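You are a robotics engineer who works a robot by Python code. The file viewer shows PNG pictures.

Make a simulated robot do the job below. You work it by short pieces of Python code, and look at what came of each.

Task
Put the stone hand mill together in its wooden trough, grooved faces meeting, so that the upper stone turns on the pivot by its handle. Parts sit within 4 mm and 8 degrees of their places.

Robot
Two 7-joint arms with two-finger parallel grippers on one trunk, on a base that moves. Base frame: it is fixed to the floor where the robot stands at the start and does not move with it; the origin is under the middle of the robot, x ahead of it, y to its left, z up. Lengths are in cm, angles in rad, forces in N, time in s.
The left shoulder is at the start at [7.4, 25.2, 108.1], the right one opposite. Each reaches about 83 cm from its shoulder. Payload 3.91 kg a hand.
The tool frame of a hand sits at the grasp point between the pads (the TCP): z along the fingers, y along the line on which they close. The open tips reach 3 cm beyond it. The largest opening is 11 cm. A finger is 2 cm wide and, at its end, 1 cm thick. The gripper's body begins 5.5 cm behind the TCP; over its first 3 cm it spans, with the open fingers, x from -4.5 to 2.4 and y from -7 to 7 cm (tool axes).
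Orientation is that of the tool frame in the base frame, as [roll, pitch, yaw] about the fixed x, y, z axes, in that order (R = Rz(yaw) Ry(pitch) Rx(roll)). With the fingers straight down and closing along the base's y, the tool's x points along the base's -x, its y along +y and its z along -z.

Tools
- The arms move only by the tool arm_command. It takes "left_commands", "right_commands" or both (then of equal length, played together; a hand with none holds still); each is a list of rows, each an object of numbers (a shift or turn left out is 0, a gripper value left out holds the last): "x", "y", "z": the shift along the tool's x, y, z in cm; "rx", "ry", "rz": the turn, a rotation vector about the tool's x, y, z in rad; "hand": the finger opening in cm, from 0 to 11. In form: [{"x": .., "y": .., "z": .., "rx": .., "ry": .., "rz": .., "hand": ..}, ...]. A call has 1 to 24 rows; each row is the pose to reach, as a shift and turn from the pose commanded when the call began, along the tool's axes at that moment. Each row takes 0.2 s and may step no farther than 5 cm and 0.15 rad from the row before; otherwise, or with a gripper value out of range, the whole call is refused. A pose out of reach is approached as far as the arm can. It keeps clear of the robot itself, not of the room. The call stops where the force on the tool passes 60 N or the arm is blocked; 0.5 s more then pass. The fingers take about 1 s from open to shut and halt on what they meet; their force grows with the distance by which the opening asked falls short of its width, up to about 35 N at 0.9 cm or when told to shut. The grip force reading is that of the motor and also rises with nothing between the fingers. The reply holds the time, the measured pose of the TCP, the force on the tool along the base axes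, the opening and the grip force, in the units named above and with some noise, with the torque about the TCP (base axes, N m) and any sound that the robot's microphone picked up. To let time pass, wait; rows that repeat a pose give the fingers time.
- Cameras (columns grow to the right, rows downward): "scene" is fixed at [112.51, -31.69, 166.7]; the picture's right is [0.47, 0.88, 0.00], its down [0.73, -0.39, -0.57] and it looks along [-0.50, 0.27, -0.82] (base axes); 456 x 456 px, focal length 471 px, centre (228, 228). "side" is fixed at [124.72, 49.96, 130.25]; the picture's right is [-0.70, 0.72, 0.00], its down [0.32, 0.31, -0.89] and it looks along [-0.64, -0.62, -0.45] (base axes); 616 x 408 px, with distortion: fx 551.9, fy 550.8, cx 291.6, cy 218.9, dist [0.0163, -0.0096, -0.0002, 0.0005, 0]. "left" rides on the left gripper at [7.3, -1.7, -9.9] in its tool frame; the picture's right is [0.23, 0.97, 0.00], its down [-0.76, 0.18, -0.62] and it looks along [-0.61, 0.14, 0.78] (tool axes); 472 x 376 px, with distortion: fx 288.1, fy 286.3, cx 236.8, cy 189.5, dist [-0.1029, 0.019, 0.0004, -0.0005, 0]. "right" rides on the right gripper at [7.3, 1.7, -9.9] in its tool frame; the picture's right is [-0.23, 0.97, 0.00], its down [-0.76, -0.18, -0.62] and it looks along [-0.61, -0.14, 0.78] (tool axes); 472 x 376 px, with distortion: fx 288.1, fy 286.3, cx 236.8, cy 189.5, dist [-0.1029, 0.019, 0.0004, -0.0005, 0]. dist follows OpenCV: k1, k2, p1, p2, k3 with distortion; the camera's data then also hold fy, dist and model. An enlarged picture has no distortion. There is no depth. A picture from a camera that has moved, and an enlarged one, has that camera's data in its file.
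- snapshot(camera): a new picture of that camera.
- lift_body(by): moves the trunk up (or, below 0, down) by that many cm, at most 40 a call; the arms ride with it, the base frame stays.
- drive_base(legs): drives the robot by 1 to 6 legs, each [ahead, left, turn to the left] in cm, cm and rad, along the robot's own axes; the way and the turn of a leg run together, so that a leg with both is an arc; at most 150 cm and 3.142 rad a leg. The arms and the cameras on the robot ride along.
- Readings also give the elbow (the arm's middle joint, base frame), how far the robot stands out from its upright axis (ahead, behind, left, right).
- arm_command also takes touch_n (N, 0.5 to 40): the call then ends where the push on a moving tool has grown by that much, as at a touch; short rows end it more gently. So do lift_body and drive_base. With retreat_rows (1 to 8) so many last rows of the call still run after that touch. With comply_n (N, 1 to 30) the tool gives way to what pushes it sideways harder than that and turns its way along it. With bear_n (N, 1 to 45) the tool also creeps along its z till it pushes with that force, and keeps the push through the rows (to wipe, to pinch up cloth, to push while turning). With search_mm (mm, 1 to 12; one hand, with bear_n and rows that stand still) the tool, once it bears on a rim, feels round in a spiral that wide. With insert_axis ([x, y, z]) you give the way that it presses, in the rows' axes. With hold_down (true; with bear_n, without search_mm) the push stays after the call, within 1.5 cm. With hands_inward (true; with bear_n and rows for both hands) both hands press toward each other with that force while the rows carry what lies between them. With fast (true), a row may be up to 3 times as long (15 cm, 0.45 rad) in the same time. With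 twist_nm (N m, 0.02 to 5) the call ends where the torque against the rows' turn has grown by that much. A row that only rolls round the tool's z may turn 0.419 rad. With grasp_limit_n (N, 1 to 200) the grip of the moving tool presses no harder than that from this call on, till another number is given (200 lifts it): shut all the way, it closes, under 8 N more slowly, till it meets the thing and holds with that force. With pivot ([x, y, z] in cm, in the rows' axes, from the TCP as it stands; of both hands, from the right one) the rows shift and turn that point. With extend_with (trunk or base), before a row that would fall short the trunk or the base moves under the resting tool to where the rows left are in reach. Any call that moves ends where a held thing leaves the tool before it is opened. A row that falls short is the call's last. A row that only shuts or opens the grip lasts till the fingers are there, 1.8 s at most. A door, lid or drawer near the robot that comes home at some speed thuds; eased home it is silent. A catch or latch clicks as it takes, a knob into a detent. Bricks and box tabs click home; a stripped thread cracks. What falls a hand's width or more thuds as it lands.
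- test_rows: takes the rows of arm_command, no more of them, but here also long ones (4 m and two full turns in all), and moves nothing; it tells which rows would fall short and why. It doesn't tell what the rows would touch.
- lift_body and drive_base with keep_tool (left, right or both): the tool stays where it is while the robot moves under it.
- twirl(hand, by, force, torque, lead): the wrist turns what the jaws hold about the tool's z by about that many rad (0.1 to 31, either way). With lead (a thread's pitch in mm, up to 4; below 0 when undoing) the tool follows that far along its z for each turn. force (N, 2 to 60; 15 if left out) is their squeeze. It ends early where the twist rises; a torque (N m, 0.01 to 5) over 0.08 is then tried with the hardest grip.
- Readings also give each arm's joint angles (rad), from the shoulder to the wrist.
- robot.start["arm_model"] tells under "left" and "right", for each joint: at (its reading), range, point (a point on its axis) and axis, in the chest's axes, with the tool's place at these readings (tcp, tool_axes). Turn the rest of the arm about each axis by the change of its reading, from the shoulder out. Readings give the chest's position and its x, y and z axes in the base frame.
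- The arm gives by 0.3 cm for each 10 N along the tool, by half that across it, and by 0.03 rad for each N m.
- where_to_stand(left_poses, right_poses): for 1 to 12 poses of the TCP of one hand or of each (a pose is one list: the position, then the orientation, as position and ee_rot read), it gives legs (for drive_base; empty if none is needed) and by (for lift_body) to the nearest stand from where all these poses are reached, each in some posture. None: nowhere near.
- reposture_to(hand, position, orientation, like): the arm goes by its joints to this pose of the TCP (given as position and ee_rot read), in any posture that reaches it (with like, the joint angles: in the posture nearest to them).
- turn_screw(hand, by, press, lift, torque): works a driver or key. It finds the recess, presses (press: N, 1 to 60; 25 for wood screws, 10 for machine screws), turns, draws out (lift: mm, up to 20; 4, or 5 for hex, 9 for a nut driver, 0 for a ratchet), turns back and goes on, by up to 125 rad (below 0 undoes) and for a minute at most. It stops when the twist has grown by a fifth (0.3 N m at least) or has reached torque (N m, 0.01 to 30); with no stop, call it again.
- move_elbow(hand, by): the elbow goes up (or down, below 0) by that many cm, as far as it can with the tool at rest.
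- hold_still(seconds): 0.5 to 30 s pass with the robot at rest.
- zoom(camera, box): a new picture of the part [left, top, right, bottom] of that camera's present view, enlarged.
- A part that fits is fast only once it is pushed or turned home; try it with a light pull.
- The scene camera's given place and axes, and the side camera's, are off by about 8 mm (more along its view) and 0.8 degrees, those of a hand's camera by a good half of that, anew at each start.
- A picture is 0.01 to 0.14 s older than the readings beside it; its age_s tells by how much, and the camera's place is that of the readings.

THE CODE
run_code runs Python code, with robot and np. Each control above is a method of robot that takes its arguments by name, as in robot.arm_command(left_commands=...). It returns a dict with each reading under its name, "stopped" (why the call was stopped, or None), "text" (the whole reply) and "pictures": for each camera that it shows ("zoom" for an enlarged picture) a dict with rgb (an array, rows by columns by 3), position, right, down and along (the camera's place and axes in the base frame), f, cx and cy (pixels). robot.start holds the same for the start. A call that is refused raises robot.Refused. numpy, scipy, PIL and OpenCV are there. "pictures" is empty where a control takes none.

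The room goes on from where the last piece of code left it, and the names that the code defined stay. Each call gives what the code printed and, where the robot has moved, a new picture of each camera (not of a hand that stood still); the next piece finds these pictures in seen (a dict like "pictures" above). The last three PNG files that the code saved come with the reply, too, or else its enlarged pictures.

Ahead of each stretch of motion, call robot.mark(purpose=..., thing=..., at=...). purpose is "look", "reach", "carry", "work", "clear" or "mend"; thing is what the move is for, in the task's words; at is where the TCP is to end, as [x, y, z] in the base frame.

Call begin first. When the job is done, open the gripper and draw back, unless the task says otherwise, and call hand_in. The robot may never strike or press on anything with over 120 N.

Request:
begin()

```text
The code runs in /workdir/runs/start0.
t: 0.0
left_position: [49.35, 5.9, 108.21]
left_ee_rot: [3.139, 0.0, 3.141]
left_wrist_force: [-0.5, 0.3, -0.4]
left_wrist_torque: [0.0, 0.0, 0.0]
left_opening: 10.99
left_gripper_force: 0.1
left_joint angles: [2.391, 0.328, -1.365, 1.552, -1.302, 1.864, -1.852]
left_elbow: [38.33, 33.36, 117.54]
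right_position: [34.91, -25.45, 106.09]
right_ee_rot: [3.141, 0.001, 3.141]
right_wrist_force: [-0.1, -0.1, 0.9]
right_wrist_torque: [-0.02, 0.0, 0.01]
right_opening: 11.0
right_gripper_force: 0.1
right_joint angles: [0.361, 2.361, 0.56, 2.279, -0.794, 1.276, -2.25]
right_elbow: [14.38, -47.31, 131.99]
trunk travel left (down, up): [-34.5, 16.9]
robot x, y, heading: [0.06, 0.18, 0.005]
stands out: [53.9, 30.7, 40.1, 55.2]
chest position: [5.77, -0.1, 109.17]
chest axes: [[0.8566, 0.0, -0.516], [0.0, 1.0, 0.0], [0.516, 0.0, 0.8566]]
at 0 s; pictures: scene, right, left, side
```

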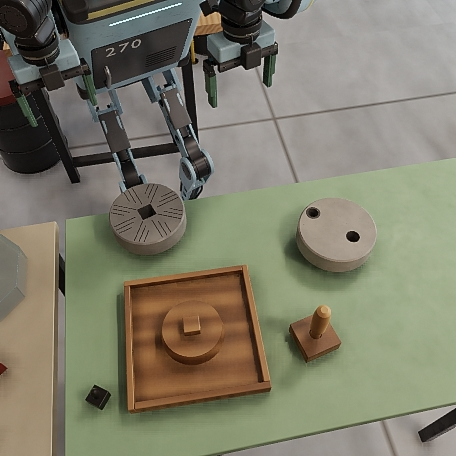

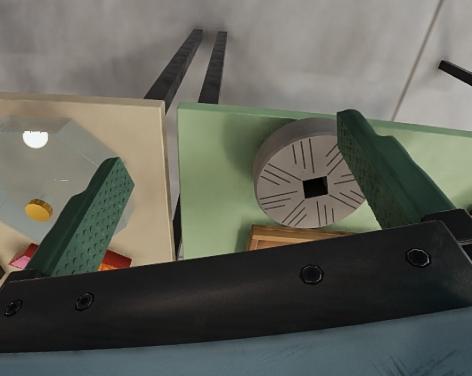

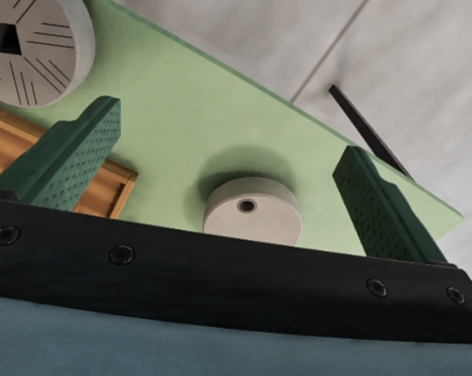

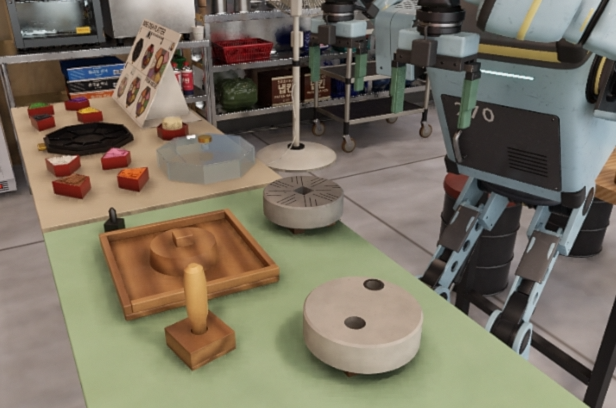

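```python
from PIL import Image
import cv2
print(robot.start.keys())
for k,v in robot.start['pictures'].items():
    print(k,{a:b for a,b in v.items() if a!='rgb'})
print(robot.start['arm_model'])
Z={}
def zm(cam,box,name):
    r=robot.zoom(camera=cam,box=box)
    p=r['pictures']['zoom']; Z[name]=p
    Image.fromarray(p['rgb']).save(name+'.png')
    print(name,p['rgb'].shape,{a:b for a,b in p.items() if a!='rgb'})
    return p
zm('scene',[98,168,198,268],'s_low')
zm('scene',[286,184,386,284],'s_up')
zm('scene',[110,250,290,430],'s_tr')
```

```text
dict_keys(['stopped', 'text', 't', 'left_position', 'left_ee_rot', 'left_wrist_force', 'left_wrist_torque', 'left_opening', 'left_gripper_force', 'left_joint angles', 'left_elbow', 'right_position', 'right_ee_rot', 'right_wrist_force', 'right_wrist_torque', 'right_opening', 'right_gripper_force', 'right_joint angles', 'right_elbow', 'trunk travel left (down, up)', 'robot x, y, heading', 'stands out', 'chest position', 'chest axes', 'pictures', 'arm_model'])
scene {'position': array([112.51, -31.69, 166.7 ]), 'right': array([0.4728, 0.8812, 0.    ]), 'down': array([ 0.7263, -0.3897, -0.5663]), 'along': array([-0.499 ,  0.2677, -0.8242]), 'f': 471.1, 'cx': 228.0, 'cy': 228.0, 'age_s': 0.048}
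right {'position': array([ 27.55, -23.94, 116.02]), 'right': array([ 0.2273,  0.9738, -0.001 ]), 'down': array([ 0.7613, -0.1771,  0.6236]), 'along': array([ 0.6072, -0.1426, -0.7817]), 'f': 288.1, 'cx': 236.8, 'cy': 189.5, 'fy': 286.3, 'dist': array([-0.1029,  0.019 ,  0.0004, -0.0005,  0.    ]), 'model': 'radial', 'age_s': 0.026}
left {'position': array([ 42.07,   4.26, 118.03]), 'right': array([-0.2273,  0.9739, -0.0014]), 'down': array([0.7608, 0.1784, 0.6239]), 'along': array([ 0.6079,  0.1407, -0.7815]), 'f': 288.1, 'cx': 236.8, 'cy': 189.5, 'fy': 286.3, 'dist': array([-0.1029,  0.019 ,  0.0004, -0.0005,  0.    ]), 'model': 'radial', 'age_s': 0.025}
side {'position': array([124.72,  49.96, 130.25]), 'right': array([-0.6964,  0.7177,  0.    ]), 'down': array([ 0.323 ,  0.3134, -0.893 ]), 'along': array([-0.6409, -0.6219, -0.4501]), 'f': 551.9, 'cx': 291.6, 'cy': 218.9, 'fy': 550.8, 'dist': array([ 0.0163, -0.0096, -0.0002,  0.0005,  0.    ]), 'model': 'radial', 'age_s': 0.045}
{'left': {'at': [2.39058, 0.32899, -1.3645, 1.55142, -1.30254, 1.86331, -1.85145], 'range': [[-1.15192, 2.96706], [-0.40143, 2.56563], [-2.56563, 2.56563], [0.03491, 2.51327], [-2.86234, 2.86234], [-2.00713, 2.00713], [-3.00197, 3.00197]], 'point': [[2.0, 18.2, 0.0], [2.0, 25.2, 0.0], [8.45, 28.43, 6.91], [23.69, 33.17, 24.14], [26.39, 25.15, 29.97], [28.03, 5.94, 37.99], [30.87, 5.94, 33.28]], 'axis': [[0.0, -1.0, 0.0], [-0.7311, 0.0, 0.6823], [-0.6457, -0.3231, -0.6918], [0.7607, -0.1938, -0.6195], [-0.0785, 0.9199, -0.3842], [0.8229, 0.2774, 0.4959], [-0.5162, 0.0001, 0.8565]], 'slides': [False, False, False, False, False, False, False], 'tcp': [37.84, 5.93, 21.72], 'tool_axes': [[-0.8565, -0.0004, -0.5162], [-0.0002, 1.0, -0.0003], [0.5162, -0.0001, -0.8565]]}, 'right': {'at': [0.36041, 2.36073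, 0.56095, 2.27905, -0.7943, 1.27496, -2.24955], 'range': [[-1.15192, 2.96706], [-0.40143, 2.56563], [-2.56563, 2.56563], [0.03491, 2.51327], [-2.86234, 2.86234], [-2.00713, 2.00713], [-3.00197, 3.00197]], 'point': [[2.0, -18.2, 0.0], [2.0, -25.2, 0.0], [-0.5, -32.23, 6.64], [-4.36, -47.49, 24.07], [2.89, -41.04, 27.44], [16.77, -25.48, 28.71], [19.61, -25.47, 24.0]], 'axis': [[0.0, -1.0, 0.0], [-0.9358, 0.0, -0.3527], [-0.2505, -0.7039, 0.6646], [-0.7081, 0.6014, 0.3701], [0.6644, 0.7449, 0.0607], [-0.6669, 0.6275, -0.4019], [0.5165, 0.0004, -0.8563]], 'slides': [False, False, False, False, False, False, False], 'tcp': [26.59, -25.47, 12.44], 'tool_axes': [[-0.8563, -0.0004, -0.5165], [-0.0005, 1.0, 0.0001], [0.5165, 0.0004, -0.8563]]}}
s_low (456, 456, 3) {'position': array([112.51, -31.69, 166.7 ]), 'right': array([0.4728, 0.8812, 0.    ]), 'down': array([ 0.7263, -0.3897, -0.5663]), 'along': array([-0.499 ,  0.2677, -0.8242]), 'f': 2148.0, 'cx': 592.8, 'cy': 273.6, 'age_s': 0.048}
s_up (456, 456, 3) {'position': array([112.51, -31.69, 166.7 ]), 'right': array([0.4728, 0.8812, 0.    ]), 'down': array([ 0.7263, -0.3897, -0.5663]), 'along': array([-0.499 ,  0.2677, -0.8242]), 'f': 2148.0, 'cx': -264.5, 'cy': 200.6, 'age_s': 0.048}
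s_tr (456, 456, 3) {'position': array([112.51, -31.69, 166.7 ]), 'right': array([0.4728, 0.8812, 0.    ]), 'down': array([ 0.7263, -0.3897, -0.5663]), 'along': array([-0.499 ,  0.2677, -0.8242]), 'f': 1193.4, 'cx': 298.9, 'cy': -55.7, 'age_s': 0.048}
at 0 s; pictures: s_low.png, s_up.png, s_tr.png
```

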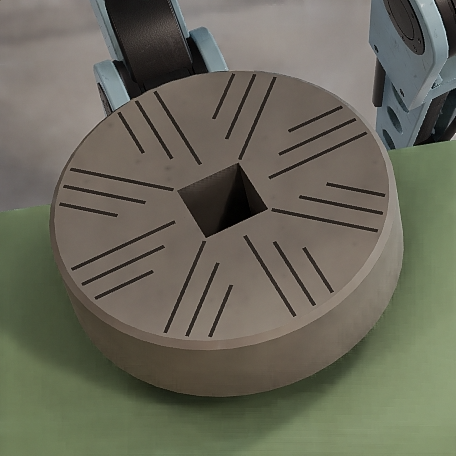

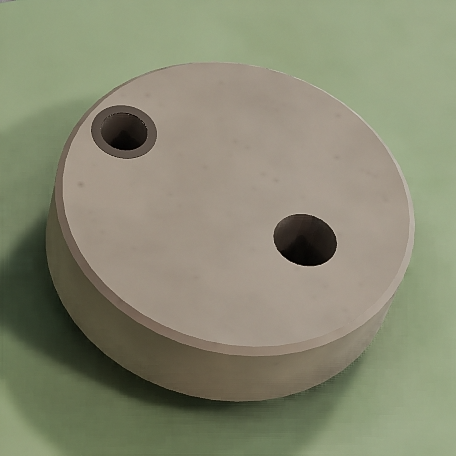

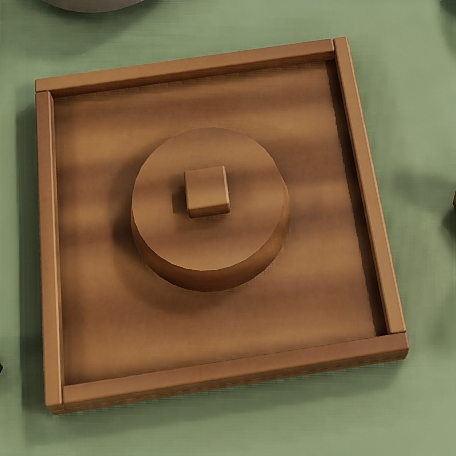

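```python
zm('scene',[68,366,128,426],'s_piv')
zm('scene',[276,290,356,370],'s_han')
zm('side',[80,192,155,242],'d_piv')
```

```text
s_piv (456, 456, 3) {'position': array([112.51, -31.69, 166.7 ]), 'right': array([0.4728, 0.8812, 0.    ]), 'down': array([ 0.7263, -0.3897, -0.5663]), 'along': array([-0.499 ,  0.2677, -0.8242]), 'f': 3580.1, 'cx': 1216.0, 'cy': -1048.8, 'age_s': 0.048}
s_han (456, 456, 3) {'position': array([112.51, -31.69, 166.7 ]), 'right': array([0.4728, 0.8812, 0.    ]), 'down': array([ 0.7263, -0.3897, -0.5663]), 'along': array([-0.499 ,  0.2677, -0.8242]), 'f': 2685.0, 'cx': -273.6, 'cy': -353.4, 'age_s': 0.048}
d_piv (411, 616, 3) {'position': array([124.72,  49.96, 130.25]), 'right': array([-0.6964,  0.7177,  0.    ]), 'down': array([ 0.323 ,  0.3134, -0.893 ]), 'along': array([-0.6409, -0.6219, -0.4501]), 'f': 4521.4, 'cx': 1732.6, 'cy': 220.8, 'age_s': 0.045}
at 0 s; pictures: s_piv.png, s_han.png, d_piv.png
```

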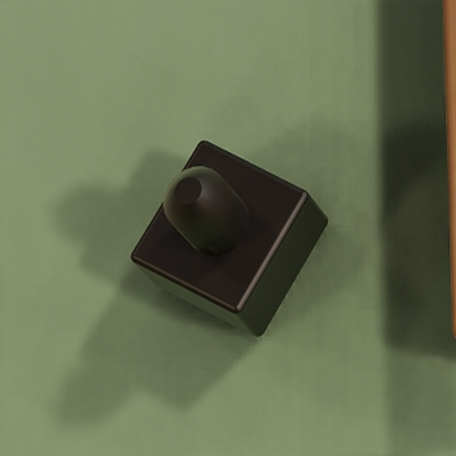

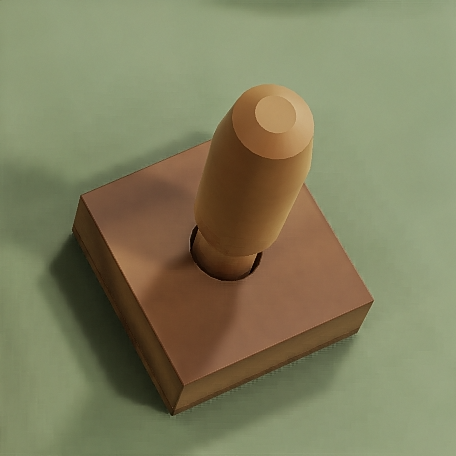

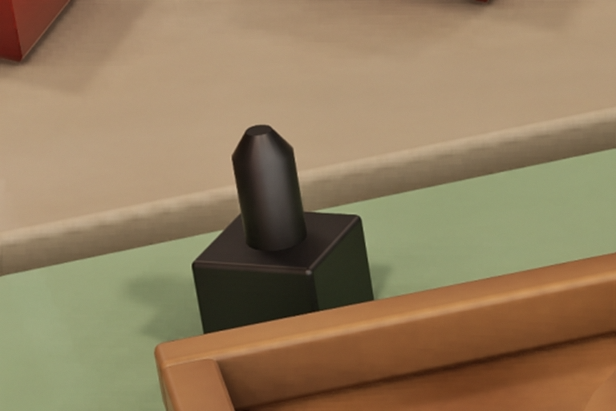

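```python
zm('side',[245,165,365,245],'d_low')
zm('side',[275,268,455,388],'d_up')
zm('side',[90,195,290,328],'d_tr')
```

```text
d_low (411, 616, 3) {'position': array([124.72,  49.96, 130.25]), 'right': array([-0.6964,  0.7177,  0.    ]), 'down': array([ 0.323 ,  0.3134, -0.893 ]), 'along': array([-0.6409, -0.6219, -0.4501]), 'f': 2826.5, 'cx': 239.3, 'cy': 276.5, 'age_s': 0.045}
d_up (411, 616, 3) {'position': array([124.72,  49.96, 130.25]), 'right': array([-0.6964,  0.7177,  0.    ]), 'down': array([ 0.323 ,  0.3134, -0.893 ]), 'along': array([-0.6409, -0.6219, -0.4501]), 'f': 1886.3, 'cx': 57.5, 'cy': -167.9, 'age_s': 0.045}
d_tr (411, 616, 3) {'position': array([124.72,  49.96, 130.25]), 'right': array([-0.6964,  0.7177,  0.    ]), 'down': array([ 0.323 ,  0.3134, -0.893 ]), 'along': array([-0.6409, -0.6219, -0.4501]), 'f': 1701.0, 'cx': 620.6, 'cy': 73.7, 'age_s': 0.045}
at 0 s; pictures: d_low.png, d_up.png, d_tr.png
```

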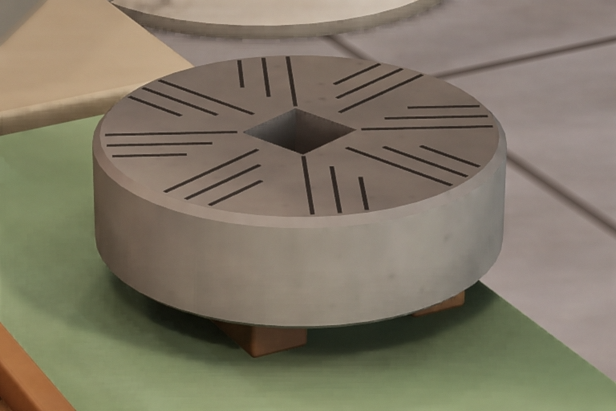

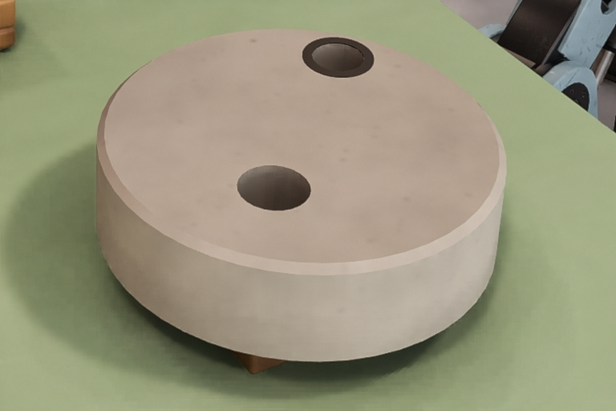

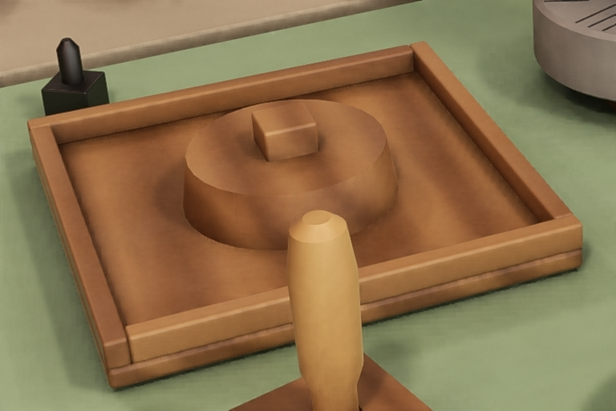

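```python
zm('side',[120,255,300,375],'d_han')
zm('right',[235,105,385,245],'r_low')
zm('left',[185,155,325,265],'l_up')
```

```text
d_han (411, 616, 3) {'position': array([124.72,  49.96, 130.25]), 'right': array([-0.6964,  0.7177,  0.    ]), 'down': array([ 0.323 ,  0.3134, -0.893 ]), 'along': array([-0.6409, -0.6219, -0.4501]), 'f': 1887.7, 'cx': 586.6, 'cy': -123.9, 'age_s': 0.045}
r_low (376, 472, 3) {'position': array([ 27.55, -23.94, 116.02]), 'right': array([ 0.2273,  0.9738, -0.001 ]), 'down': array([ 0.7613, -0.1771,  0.6236]), 'along': array([ 0.6072, -0.1426, -0.7817]), 'f': 742.8, 'cx': 39.8, 'cy': 227.7, 'age_s': 0.026}
l_up (376, 472, 3) {'position': array([ 42.07,   4.26, 118.03]), 'right': array([-0.2273,  0.9739, -0.0014]), 'down': array([0.7608, 0.1784, 0.6239]), 'along': array([ 0.6079,  0.1407, -0.7815]), 'f': 957.3, 'cx': 173.9, 'cy': 118.1, 'age_s': 0.025}
at 0 s; pictures: d_han.png, r_low.png, l_up.png
```

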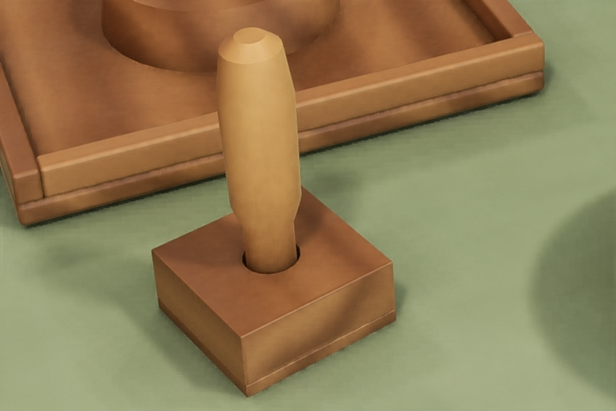

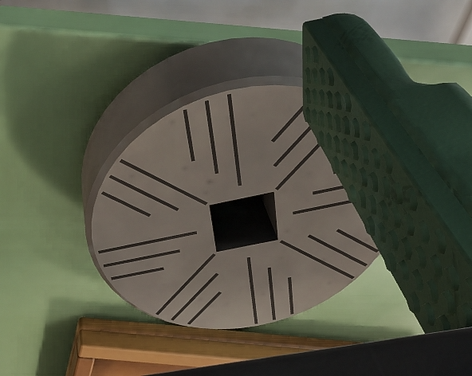

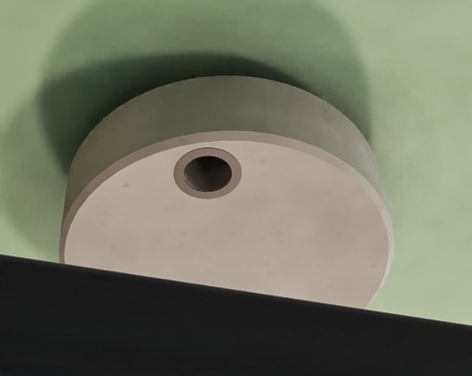

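```python
from scipy.spatial.transform import Rotation as Rot
from scipy.optimize import least_squares
np.set_printoptions(precision=3,suppress=True,linewidth=150)
def camR(p): return np.array([p['right'],p['down'],p['along']],float)
def ray(p,u,v,corr=None):
    if 'dist' in p:
        K=np.array([[p['f'],0,p['cx']],[0,p['fy'],p['cy']],[0,0,1]])
        x,y=cv2.undistortPoints(np.array([[[u,v]]],float),K,np.array(p['dist']))[0,0]
    else: x,y=(u-p['cx'])/p['f'],(v-p['cy'])/p['f']
    R=camR(p); o=np.array(p['position'],float)
    d=np.array([x,y,1.])
    if corr is not None:
        o=o+R.T@corr[:3]; d=Rot.from_rotvec(corr[3:]).apply(d)
    d=R.T@d
    return o,d/np.linalg.norm(d)
def proj(p,X,corr=None):
    X=np.atleast_2d(X); R=camR(p); c=(X-p['position'])@R.T
    if corr is not None: c=Rot.from_rotvec(corr[3:]).inv().apply(c-corr[:3])
    if 'dist' in p:
        K=np.array([[p['f'],0,p['cx']],[0,p['fy'],p['cy']],[0,0,1]])
        return cv2.projectPoints(c,np.zeros(3),np.zeros(3),K,np.array(p['dist']))[0][:,0]
    return np.c_[p['cx']+p['f']*c[:,0]/c[:,2],p['cy']+p['f']*c[:,1]/c[:,2]]
def tri(rays):
    A=np.zeros((3,3));b=np.zeros(3)
    for o,d in rays:
        M=np.eye(3)-np.outer(d,d);A+=M;b+=M@o
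    X=np.linalg.solve(A,b)
    return X,[round(float(np.linalg.norm(np.cross(X-o,d))),2) for o,d in rays]
OBS={
'hA':[('s_low',177,190),('d_low',297,108),('r_low',210,204)],
'hB':[('s_low',239,163),('d_low',356,130),('r_low',274,192)],
'hC':[('s_low',268,208),('d_low',303,155),('r_low',278,240)],
'hD':[('s_low',207,238),('d_low',243,133),('r_low',216,251)],
'sock':[('s_up',124,132),('d_up',338.5,57),('l_up',208,173.5)],
'feed':[('s_up',305,240),('d_up',274,188)],
'ptip':[('s_piv',187,190),('d_piv',257,130)],
'p1':[('s_piv',131,259),('d_piv',192,265)],
'p2':[('s_piv',238,311),('d_piv',310,272)],
'p3':[('s_piv',307,193),('d_piv',361,215)],
'htop':[('s_han',275,114),('d_han',249,36)],
'b1':[('s_han',183,385),('d_han',152,250)],
'b2':[('s_han',374,301),('d_han',242,338)],
'b3':[('s_han',80,196),('d_han',302,187)],
'b1b':[('s_han',173,415),('d_han',160,307)],
'b2b':[('s_han',357,334),('d_han',247,397)],
'tA':[('s_tr',185,171),('d_tr',251,112)],
}
OBS['tD']=[('s_tr',188,209),('d_tr',251,112)]
OBS['tA']=[('s_tr',185,171),('d_tr',299,104)]
OBS['tB']=[('s_tr',225,166),('d_tr',317,123)]
OBS['tC']=[('s_tr',229,203),('d_tr',266,133)]
for k,o in OBS.items():
    print(k,*tri([ray(Z[n],u,v) for n,u,v in o]))
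```

```text
hA [ 50.363 -20.257  86.366] [0.22, 0.9, 0.75]
hB [ 50.346 -17.125  86.374] [0.17, 0.88, 0.76]
hC [ 53.441 -17.014  86.398] [0.12, 0.88, 0.79]
hD [ 53.524 -20.15   86.336] [0.19, 0.91, 0.79]
sock [69.122 12.161 86.472] [0.13, 0.19, 0.17]
feed [77.85  15.867 86.352] [0.03, 0.03]
ptip [ 80.945 -41.243  84.446] [0.62, 0.62]
p1 [ 81.18  -43.563  80.573] [0.16, 0.16]
p2 [ 81.433 -41.266  80.321] [1.79, 1.79]
p3 [ 80.805 -38.805  82.613] [1.44, 1.44]
htop [90.297 -1.268 93.006] [0.18, 0.18]
b1 [93.467 -4.984 82.723] [0.29, 0.29]
b2 [94.146  1.993 82.816] [0.24, 0.24]
b3 [86.408 -4.324 82.443] [0.28, 0.28]
b1b [93.494 -4.924 79.87 ] [0.31, 0.31]
b2b [94.186  1.965 79.943] [0.25, 0.25]
tA [ 76.835 -22.04   85.569] [0.3, 0.3]
tD [ 79.482 -23.058  85.625] [0.42, 0.42]
tB [ 77.788 -19.26   85.694] [0.43, 0.43]
tC [ 80.473 -20.27   85.73 ] [0.46, 0.46]
at 0 s; pictures: none, as the robot has not moved
```

```python
OBS['p1']=[('s_piv',238,311),('d_piv',192,265)]
OBS['p2']=[('s_piv',307,193),('d_piv',310,272)]
OBS['p3']=[('s_piv',203,140),('d_piv',361,215)]
def camof(n): return {'s':'scene','d':'side','r':'right','l':'left'}[n[0]]
CAMS=['scene','side','right','left']
def bundle(OBS,known={},extra=None):
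    keys=list(OBS)
    X0=[known[k][0] if k in known else tri([ray(Z[n],u,v) for n,u,v in OBS[k]])[0] for k in keys]
    def res(x):
        C={c:x[6*i:6*i+6] for i,c in enumerate(CAMS)}
        P=dict(zip(keys,x[24:].reshape(-1,3)));r=[]
        for c in CAMS:
            s=1 if c in('scene','side') else .55
            r+=list(C[c][:3]/(s*np.array([.5,.5,.9])))+list(C[c][3:]/(s*0.009))
        for k in keys:
            for n,u,v in OBS[k]:
                o,d=ray(Z[n],u,v,C[camof(n)])
                r+=list(np.cross(P[k]-o,d)/0.06)
            if k in known: r+=list((P[k]-known[k][0])/known[k][1])
        if extra: r+=list(extra(P))
        return np.array(r)
    s=least_squares(res,np.r_[np.zeros(24),np.ravel(X0)],loss='soft_l1')
    C={c:s.x[6*i:6*i+6] for i,c in enumerate(CAMS)}
    P=dict(zip(keys,s.x[24:].reshape(-1,3)))
    return C,P
C,P=bundle(OBS)
for c in C: print(c,C[c])
for k,o in OBS.items(): print(k,P[k],tri([ray(Z[n],u,v,C[camof(n)]) for n,u,v in o])[1])
zm('scene',[190,30,290,130],'s_lg')
zm('side',[370,45,505,135],'d_lg')
zm('scene',[5,45,105,145],'s_rg');
```

```text
scene [ 0.058  0.129  0.162 -0.    -0.002  0.011]
side [-0.004 -0.274 -0.701  0.001 -0.01  -0.002]
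right [ 0.182 -0.199 -0.131  0.002  0.003 -0.001]
left [-0.313  0.031  0.016 -0.    -0.003  0.   ]
hA [ 50.582 -20.459  86.568] [0.03, 0.01, 0.03]
hB [ 50.541 -17.332  86.576] [0.01, 0.0, 0.01]
hC [ 53.645 -17.216  86.582] [0.03, 0.03, 0.02]
hD [ 53.752 -20.349  86.521] [0.03, 0.02, 0.03]
sock [69.402 11.654 86.582] [0.0, 0.01, 0.01]
feed [78.227 15.305 86.538] [0.02, 0.02]
ptip [ 81.598 -41.561  85.251] [0.02, 0.02]
p1 [ 83.617 -41.804  82.35 ] [0.02, 0.02]
p2 [ 81.874 -39.503  82.345] [0.0, 0.0]
p3 [ 79.571 -41.19   82.41 ] [0.02, 0.02]
htop [90.696 -1.892 93.314] [0.01, 0.01]
b1 [93.839 -5.629 82.939] [0.01, 0.01]
b2 [94.48   1.341 82.925] [0.01, 0.01]
b3 [86.809 -4.939 82.739] [0.02, 0.02]
b1b [93.857 -5.576 80.054] [0.0, 0.0]
b2b [94.513  1.31  80.019] [0.0, 0.0]
tA [ 77.475 -22.486  86.218] [0.11, 0.11]
tD [ 80.063 -23.529  86.26 ] [0.0, 0.0]
tB [ 78.362 -19.75   86.303] [0.04, 0.04]
tC [ 81.023 -20.771  86.322] [0.05, 0.05]
s_lg (456, 456, 3) {'position': array([112.51, -31.69, 166.7 ]), 'right': array([0.473, 0.881, 0.   ]), 'down': array([ 0.726, -0.39 , -0.566]), 'along': array([-0.499,  0.268, -0.824]), 'f': 2148.0, 'cx': 173.3, 'cy': 902.9, 'age_s': 0.048}
d_lg (411, 616, 3) {'position': array([124.72,  49.96, 130.25]), 'right': array([-0.696,  0.718,  0.   ]), 'down': array([ 0.323,  0.313, -0.893]), 'along': array([-0.641, -0.622, -0.45 ]), 'f': 2515.7, 'cx': -355.2, 'cy': 792.6, 'age_s': 0.045}
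s_rg (456, 456, 3) {'position': array([112.51, -31.69, 166.7 ]), 'right': array([0.473, 0.881, 0.   ]), 'down': array([ 0.726, -0.39 , -0.566]), 'along': array([-0.499,  0.268, -0.824]), 'f': 2148.0, 'cx': 1016.9, 'cy': 834.5, 'age_s': 0.048}
at 0 s; pictures: s_lg.png, d_lg.png, s_rg.png
```

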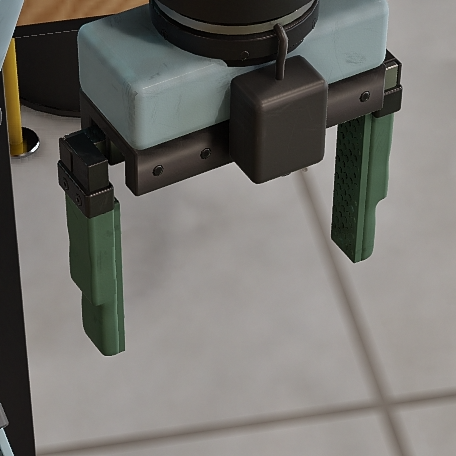

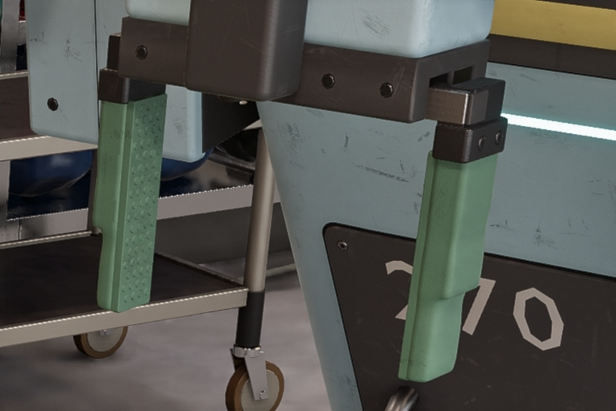

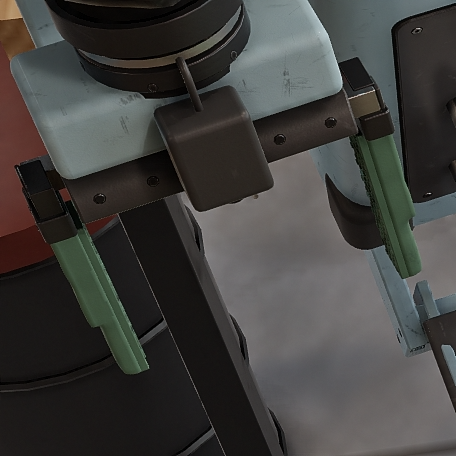

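```python
def pose(r,h): return np.array(r[h+'_position'],float),Rot.from_euler('xyz',r[h+'_ee_rot']).as_matrix()
def overlay(n,polys,out,corr=None,sc=2,pts=None):
    p=Z[n] if isinstance(n,str) else n
    im=cv2.resize(np.ascontiguousarray(p['rgb']),None,fx=sc,fy=sc,interpolation=cv2.INTER_CUBIC)
    for X in polys:
        uv=proj(p,np.array(X,float),corr)*sc
        cv2.polylines(im,[np.round(uv*16).astype(np.int32)],False,(255,0,0),1,cv2.LINE_AA,4)
    Image.fromarray(im).save(out)
def pads(r,h):
    p,R=pose(r,h);w=r[h+'_opening']/2
    return [[p+R@np.array([x,s*w,z]) for x,z in[(-1,-3),(-1,3),(1,3),(1,-3)]] for s in(-1,1)]
overlay('s_lg',pads(robot.start,'left'),'o1.png',C['scene'])
overlay('d_lg',pads(robot.start,'left'),'o2.png',C['side'])
overlay('s_rg',pads(robot.start,'right'),'o3.png',C['scene'])
```

```text
at 0 s; pictures: o1.png, o2.png, o3.png
```

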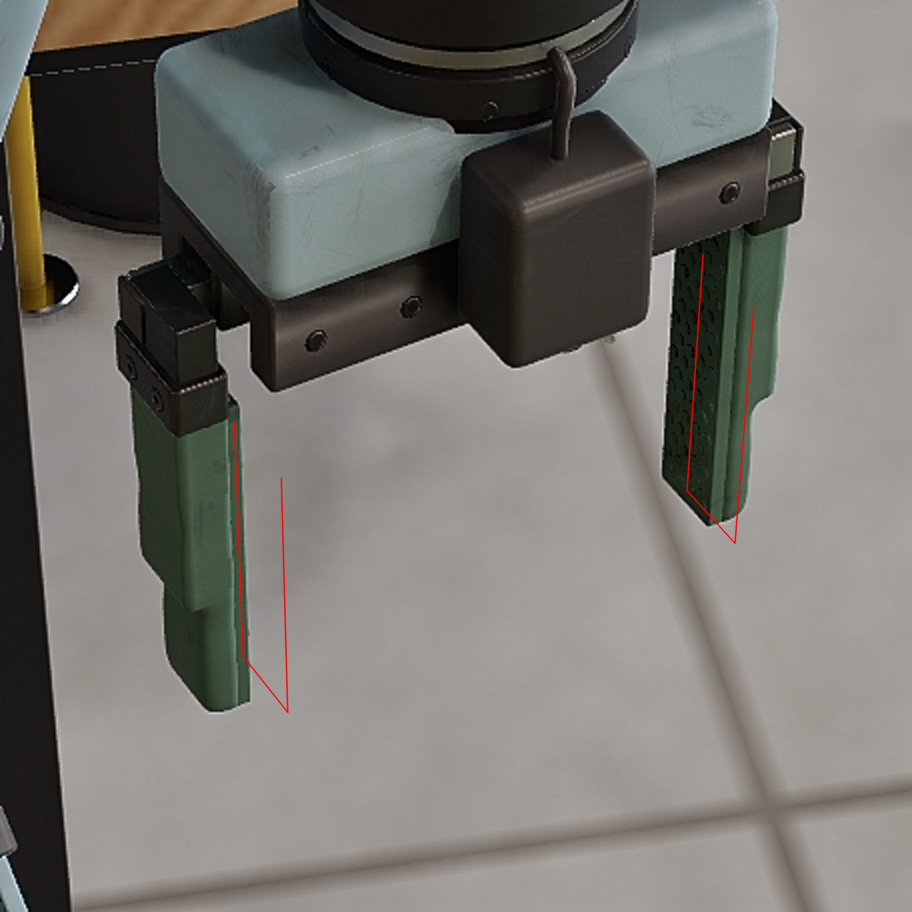

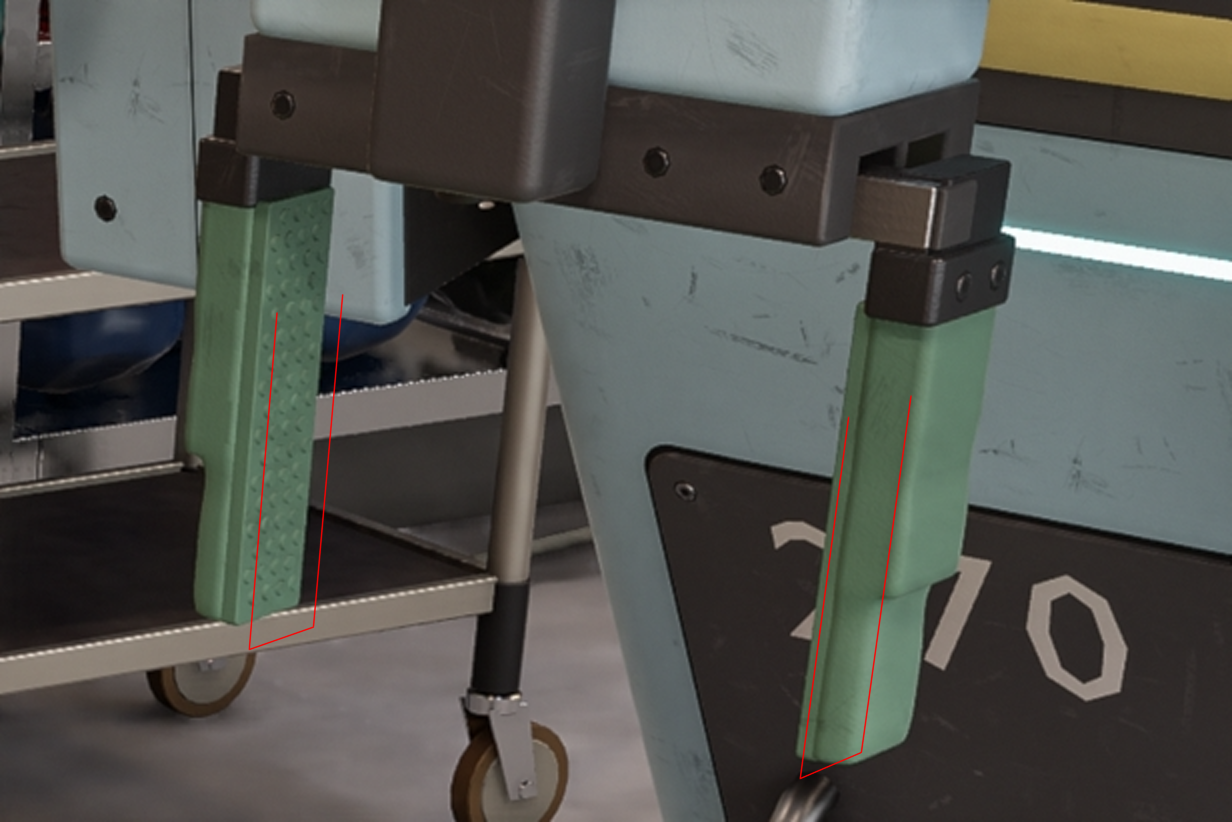

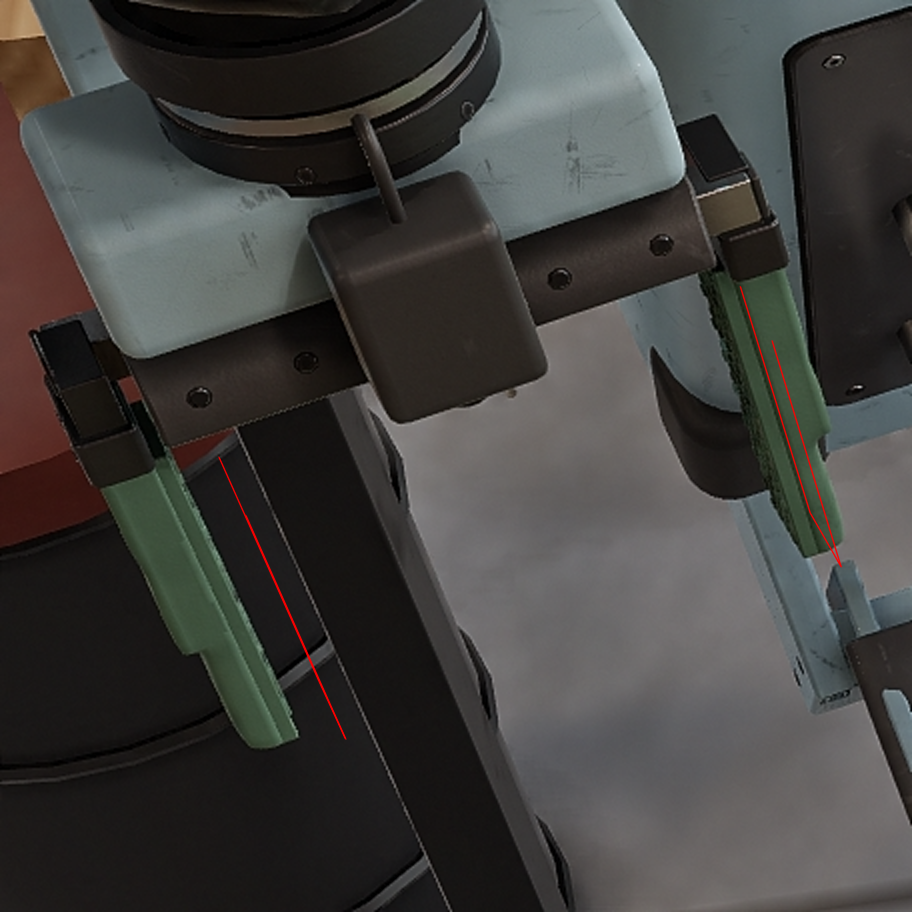

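```python
zm('side',[285,10,420,100],'d_rg')
zm('scene',[157,290,227,360],'s_ten')
zm('side',[138,215,228,275],'d_ten')
for n in ['d_rg','s_ten','d_ten']: overlay(n,[],n+'.png')
```

```text
d_rg (411, 616, 3) {'position': array([124.72,  49.96, 130.25]), 'right': array([-0.696,  0.718,  0.   ]), 'down': array([ 0.323,  0.313, -0.893]), 'along': array([-0.641, -0.622, -0.45 ]), 'f': 2520.5, 'cx': 30.4, 'cy': 953.8, 'age_s': 0.045}
s_ten (456, 456, 3) {'position': array([112.51, -31.69, 166.7 ]), 'right': array([0.473, 0.881, 0.   ]), 'down': array([ 0.726, -0.39 , -0.566]), 'along': array([-0.499,  0.268, -0.824]), 'f': 3068.6, 'cx': 462.5, 'cy': -403.9, 'age_s': 0.048}
d_ten (411, 616, 3) {'position': array([124.72,  49.96, 130.25]), 'right': array([-0.696,  0.718,  0.   ]), 'down': array([ 0.323,  0.313, -0.893]), 'along': array([-0.641, -0.622, -0.45 ]), 'f': 3770.0, 'cx': 1049.2, 'cy': 26.4, 'age_s': 0.045}
at 0 s; pictures: d_rg.png, s_ten.png, d_ten.png
```

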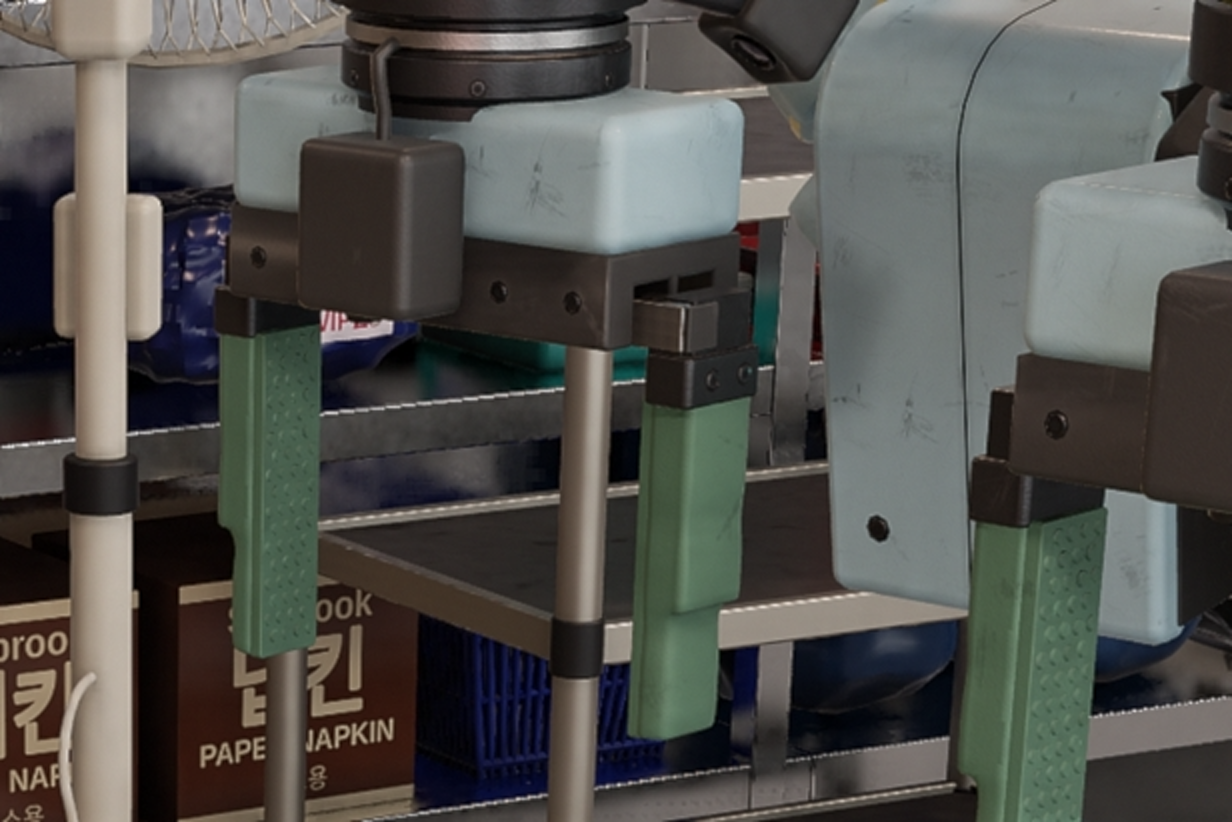

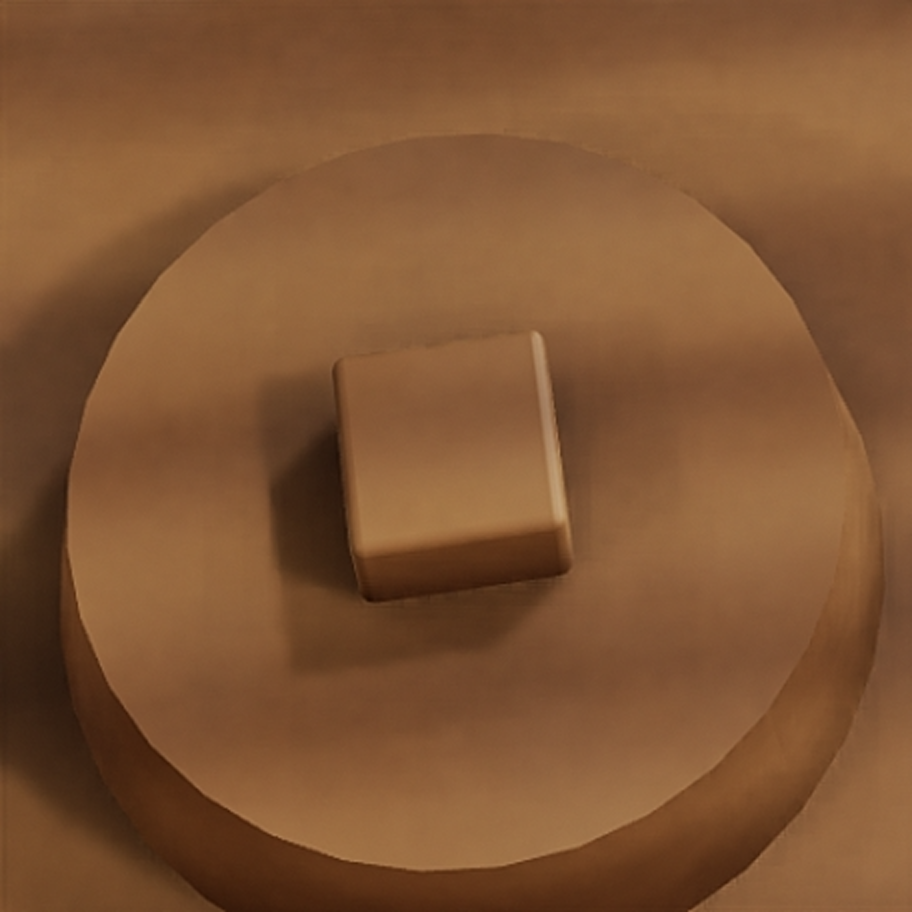

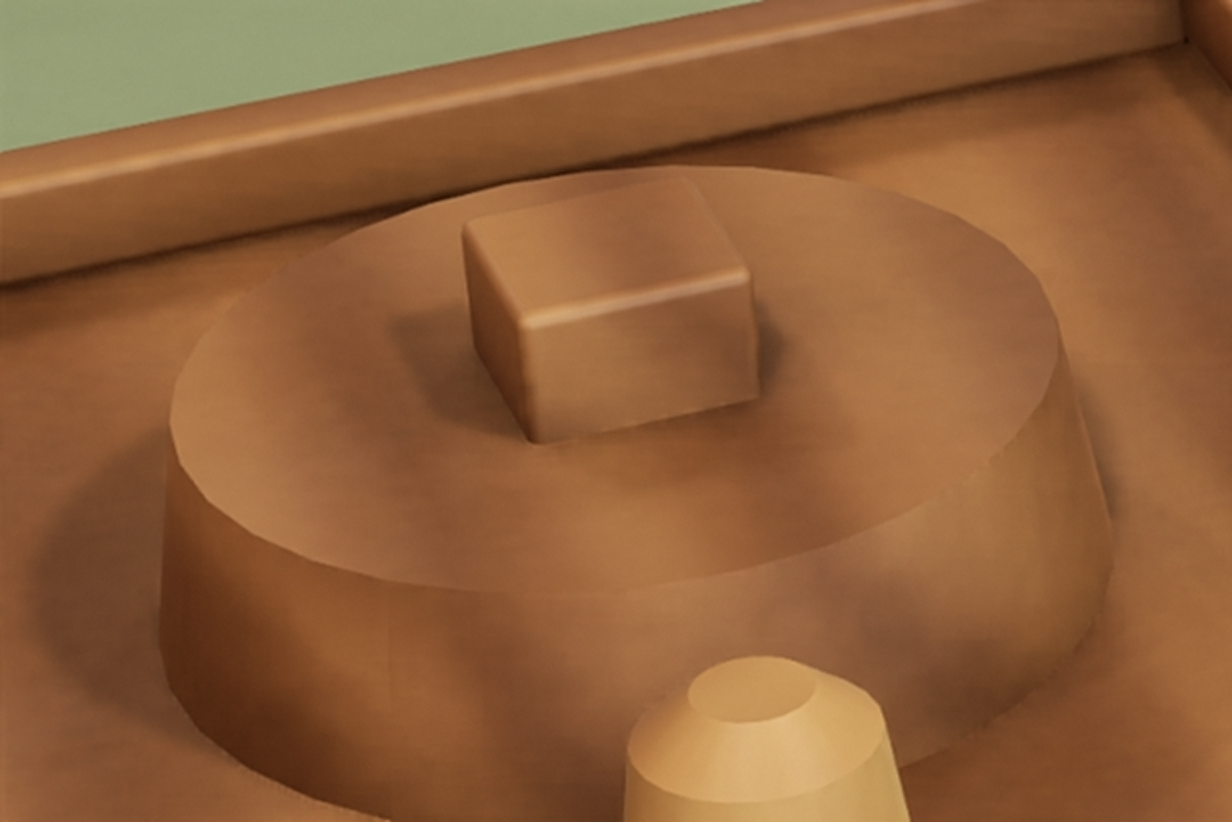

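```python
def H(n,u,v): return (n,u/2,v/2)
OBS['tA']=[H('s_ten',336,362),H('d_ten',690,176)]
OBS['tB']=[H('s_ten',538,331),H('d_ten',748,272)]
OBS['tC']=[H('s_ten',563,524),H('d_ten',526,323)]
OBS['tD']=[H('s_ten',357,555),H('d_ten',465,226)]
OBS['tCb']=[H('s_ten',571,572),H('d_ten',535,444)]
OBS['L1']=[H('s_lg',316,341),H('d_lg',283,104)]
OBS['L4']=[H('s_lg',729,191),H('d_lg',773,179)]
OBS['R1']=[H('s_rg',199,397),H('d_rg',259,256)]
OBS['R4']=[H('s_rg',660,244),H('d_rg',573,302)]
OBS['Lm']=[H('s_lg',251,701),H('d_lg',240,624)]
OBS['Lp']=[H('s_lg',708,526),H('d_lg',797,755)]
OBS['Rm']=[H('s_rg',299,737),H('d_rg',266,657)]
OBS['Rp']=[H('s_rg',806,557),H('d_rg',629,736)]
pl,Rl=pose(robot.start,'left');pr,Rr=pose(robot.start,'right')
def extra(P):
    T={k:(Rl.T@(P[k]-pl) if k[0]=='L' else Rr.T@(P[k]-pr)) for k in P if k[0] in 'LR'}
    r=[]
    for s in '14mp': r+=list((T['L'+s]-T['R'+s])/0.08)
    for h in 'LR':
        r+=[(T[h+'1'][1]+T[h+'4'][1])/.1,(T[h+'m'][1]+T[h+'p'][1])/.1]
        for s in 'mp': r+=[(T[h+s][0]+.95)/.1,(T[h+s][2]-2.9)/.2]
    r+=[(P['sock'][2]-P['feed'][2])/.05]
    return r
C,P=bundle(OBS,extra=extra)
for c in C: print(c,C[c])
for k,o in OBS.items(): print(k,P[k],tri([ray(Z[n],u,v,C[camof(n)]) for n,u,v in o])[1], (Rl.T@(P[k]-pl) if k[0]=='L' else Rr.T@(P[k]-pr) if k[0]=='R' else ''))
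```

```text
scene [ 0.802 -0.096  0.708 -0.003 -0.004  0.015]
side [-0.128  0.049 -0.607  0.001 -0.008 -0.001]
right [ 0.679 -0.115 -0.11   0.001  0.005 -0.001]
left [-0.138  0.172 -0.015 -0.002 -0.002  0.   ]
hA [ 50.871 -19.884  86.551] [0.01, 0.01, 0.02] 
hB [ 50.841 -16.764  86.556] [0.0, 0.01, 0.01] 
hC [ 53.943 -16.649  86.572] [0.03, 0.03, 0.01] 
hD [ 54.037 -19.775  86.514] [0.03, 0.01, 0.04] 
sock [69.695 11.988 86.516] [0.02, 0.02, 0.01] 
feed [78.501 15.593 86.508] [0.01, 0.01] 
ptip [ 81.642 -40.964  85.219] [0.03, 0.03] 
p1 [ 83.647 -41.224  82.326] [0.02, 0.02] 
p2 [ 81.922 -38.925  82.326] [0.01, 0.01] 
p3 [ 79.622 -40.602  82.389] [0.01, 0.01] 
htop [90.855 -1.485 93.269] [0.03, 0.03] 
b1 [93.953 -5.239 82.933] [0.01, 0.01] 
b2 [94.611  1.682 82.914] [0.01, 0.01] 
b3 [86.965 -4.539 82.732] [0.02, 0.02] 
b1b [93.967 -5.197 80.056] [0.0, 0.0] 
b2b [94.64   1.641 80.016] [0.01, 0.01] 
tA [ 77.471 -21.976  86.224] [0.03, 0.03] 
tD [ 80.177 -22.959  86.185] [0.01, 0.01] 
tB [ 78.484 -19.316  86.258] [0.01, 0.01] 
tC [ 81.142 -20.28   86.195] [0.02, 0.02] 
tCb [ 81.184 -20.288  84.517] [0.01, 0.01] 
L1 [ 51.72    1.293 114.727] [0.0, 0.0] [-2.373 -4.589 -6.529]
L4 [ 51.692  10.459 114.74 ] [0.02, 0.02] [-2.339  4.577 -6.518]
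R1 [ 37.276 -30.049 112.617] [0.01, 0.01] [-2.375 -4.594 -6.527]
R4 [ 37.247 -20.888 112.612] [0.0, 0.0] [-2.341  4.567 -6.517]
Lm [ 50.285   0.341 105.301] [0.02, 0.02] [-0.939 -5.566  2.895]
Lp [ 50.309  11.473 105.318] [0.01, 0.01] [-0.955  5.566  2.907]
Rm [ 35.837 -31.014 103.177] [0.04, 0.04] [-0.928 -5.565  2.91 ]
Rp [ 35.871 -19.867 103.188] [0.02, 0.02] [-0.955  5.582  2.907]
at 0 s; pictures: none, as the robot has not moved
```

```python
def onz(n,u,v,z):
    p=Z[n]; o,d=ray(p,u,v,C[camof(n)]); return o+d*(z-o[2])/d[2]
def circ(c,r,z,n=90):
    a=np.linspace(0,2*np.pi,n); return np.c_[c[0]+r*np.cos(a),c[1]+r*np.sin(a),np.full(n,z)]
def fitc(pts):
    pts=np.array(pts)[:,:2]
    s=least_squares(lambda x:np.linalg.norm(pts-x[:2],axis=1)-x[2],np.r_[pts.mean(0),5]); return s.x,np.abs(s.fun).max()
cl=np.mean([P[k] for k in['hA','hB','hC','hD']],0);ct=np.mean([P[k] for k in['tA','tB','tC','tD']],0)
def sqang(A,B,Cc,D):
    v=(D-A)+(Cc-B); w=(B-A)+(Cc-D); return np.degrees(np.arctan2(v[1]-w[0],v[0]+w[1]))
print(cl,sqang(*[P[k] for k in['hA','hB','hC','hD']]),ct,sqang(*[P[k] for k in['tA','tB','tC','tD']]))
print(fitc([onz('s_up',u,v,86.52) for u,v in[(63,185),(85,255),(150,319),(250,347),(340,325),(400,263),(409,215),(375,135),(300,80),(210,63),(125,83)]]))
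print(fitc([onz('s_ten',u/2,v/2,84.5) for u,v in[(68,500),(160,277),(460,133),(750,245),(845,480),(715,765),(430,871),(150,742)]]))
cu=fitc([onz('s_up',u,v,86.52) for u,v in[(63,185),(85,255),(150,319),(250,347),(340,325),(400,263),(409,215),(375,135),(300,80),(210,63),(125,83)]])[0]
for n,c in [('d_up',cu),('d_low',cl),('s_up',cu)]:
    overlay(n,[circ(c,8.2,86.52),circ(c,8.5,86.22),circ(c,8.5,82.3)],'o_'+n+'.png',C[camof(n)])
```

```text
[ 52.423 -18.268  86.548] 1.5906899754665462 [ 79.318 -21.133  86.216] -20.13588856805819
(array([75.132, 14.218,  7.671]), np.float64(0.09155110705962777))
(array([ 79.302, -21.133,   5.488]), np.float64(0.018047495326684704))
at 0 s; pictures: o_d_up.png, o_d_low.png, o_s_up.png
```

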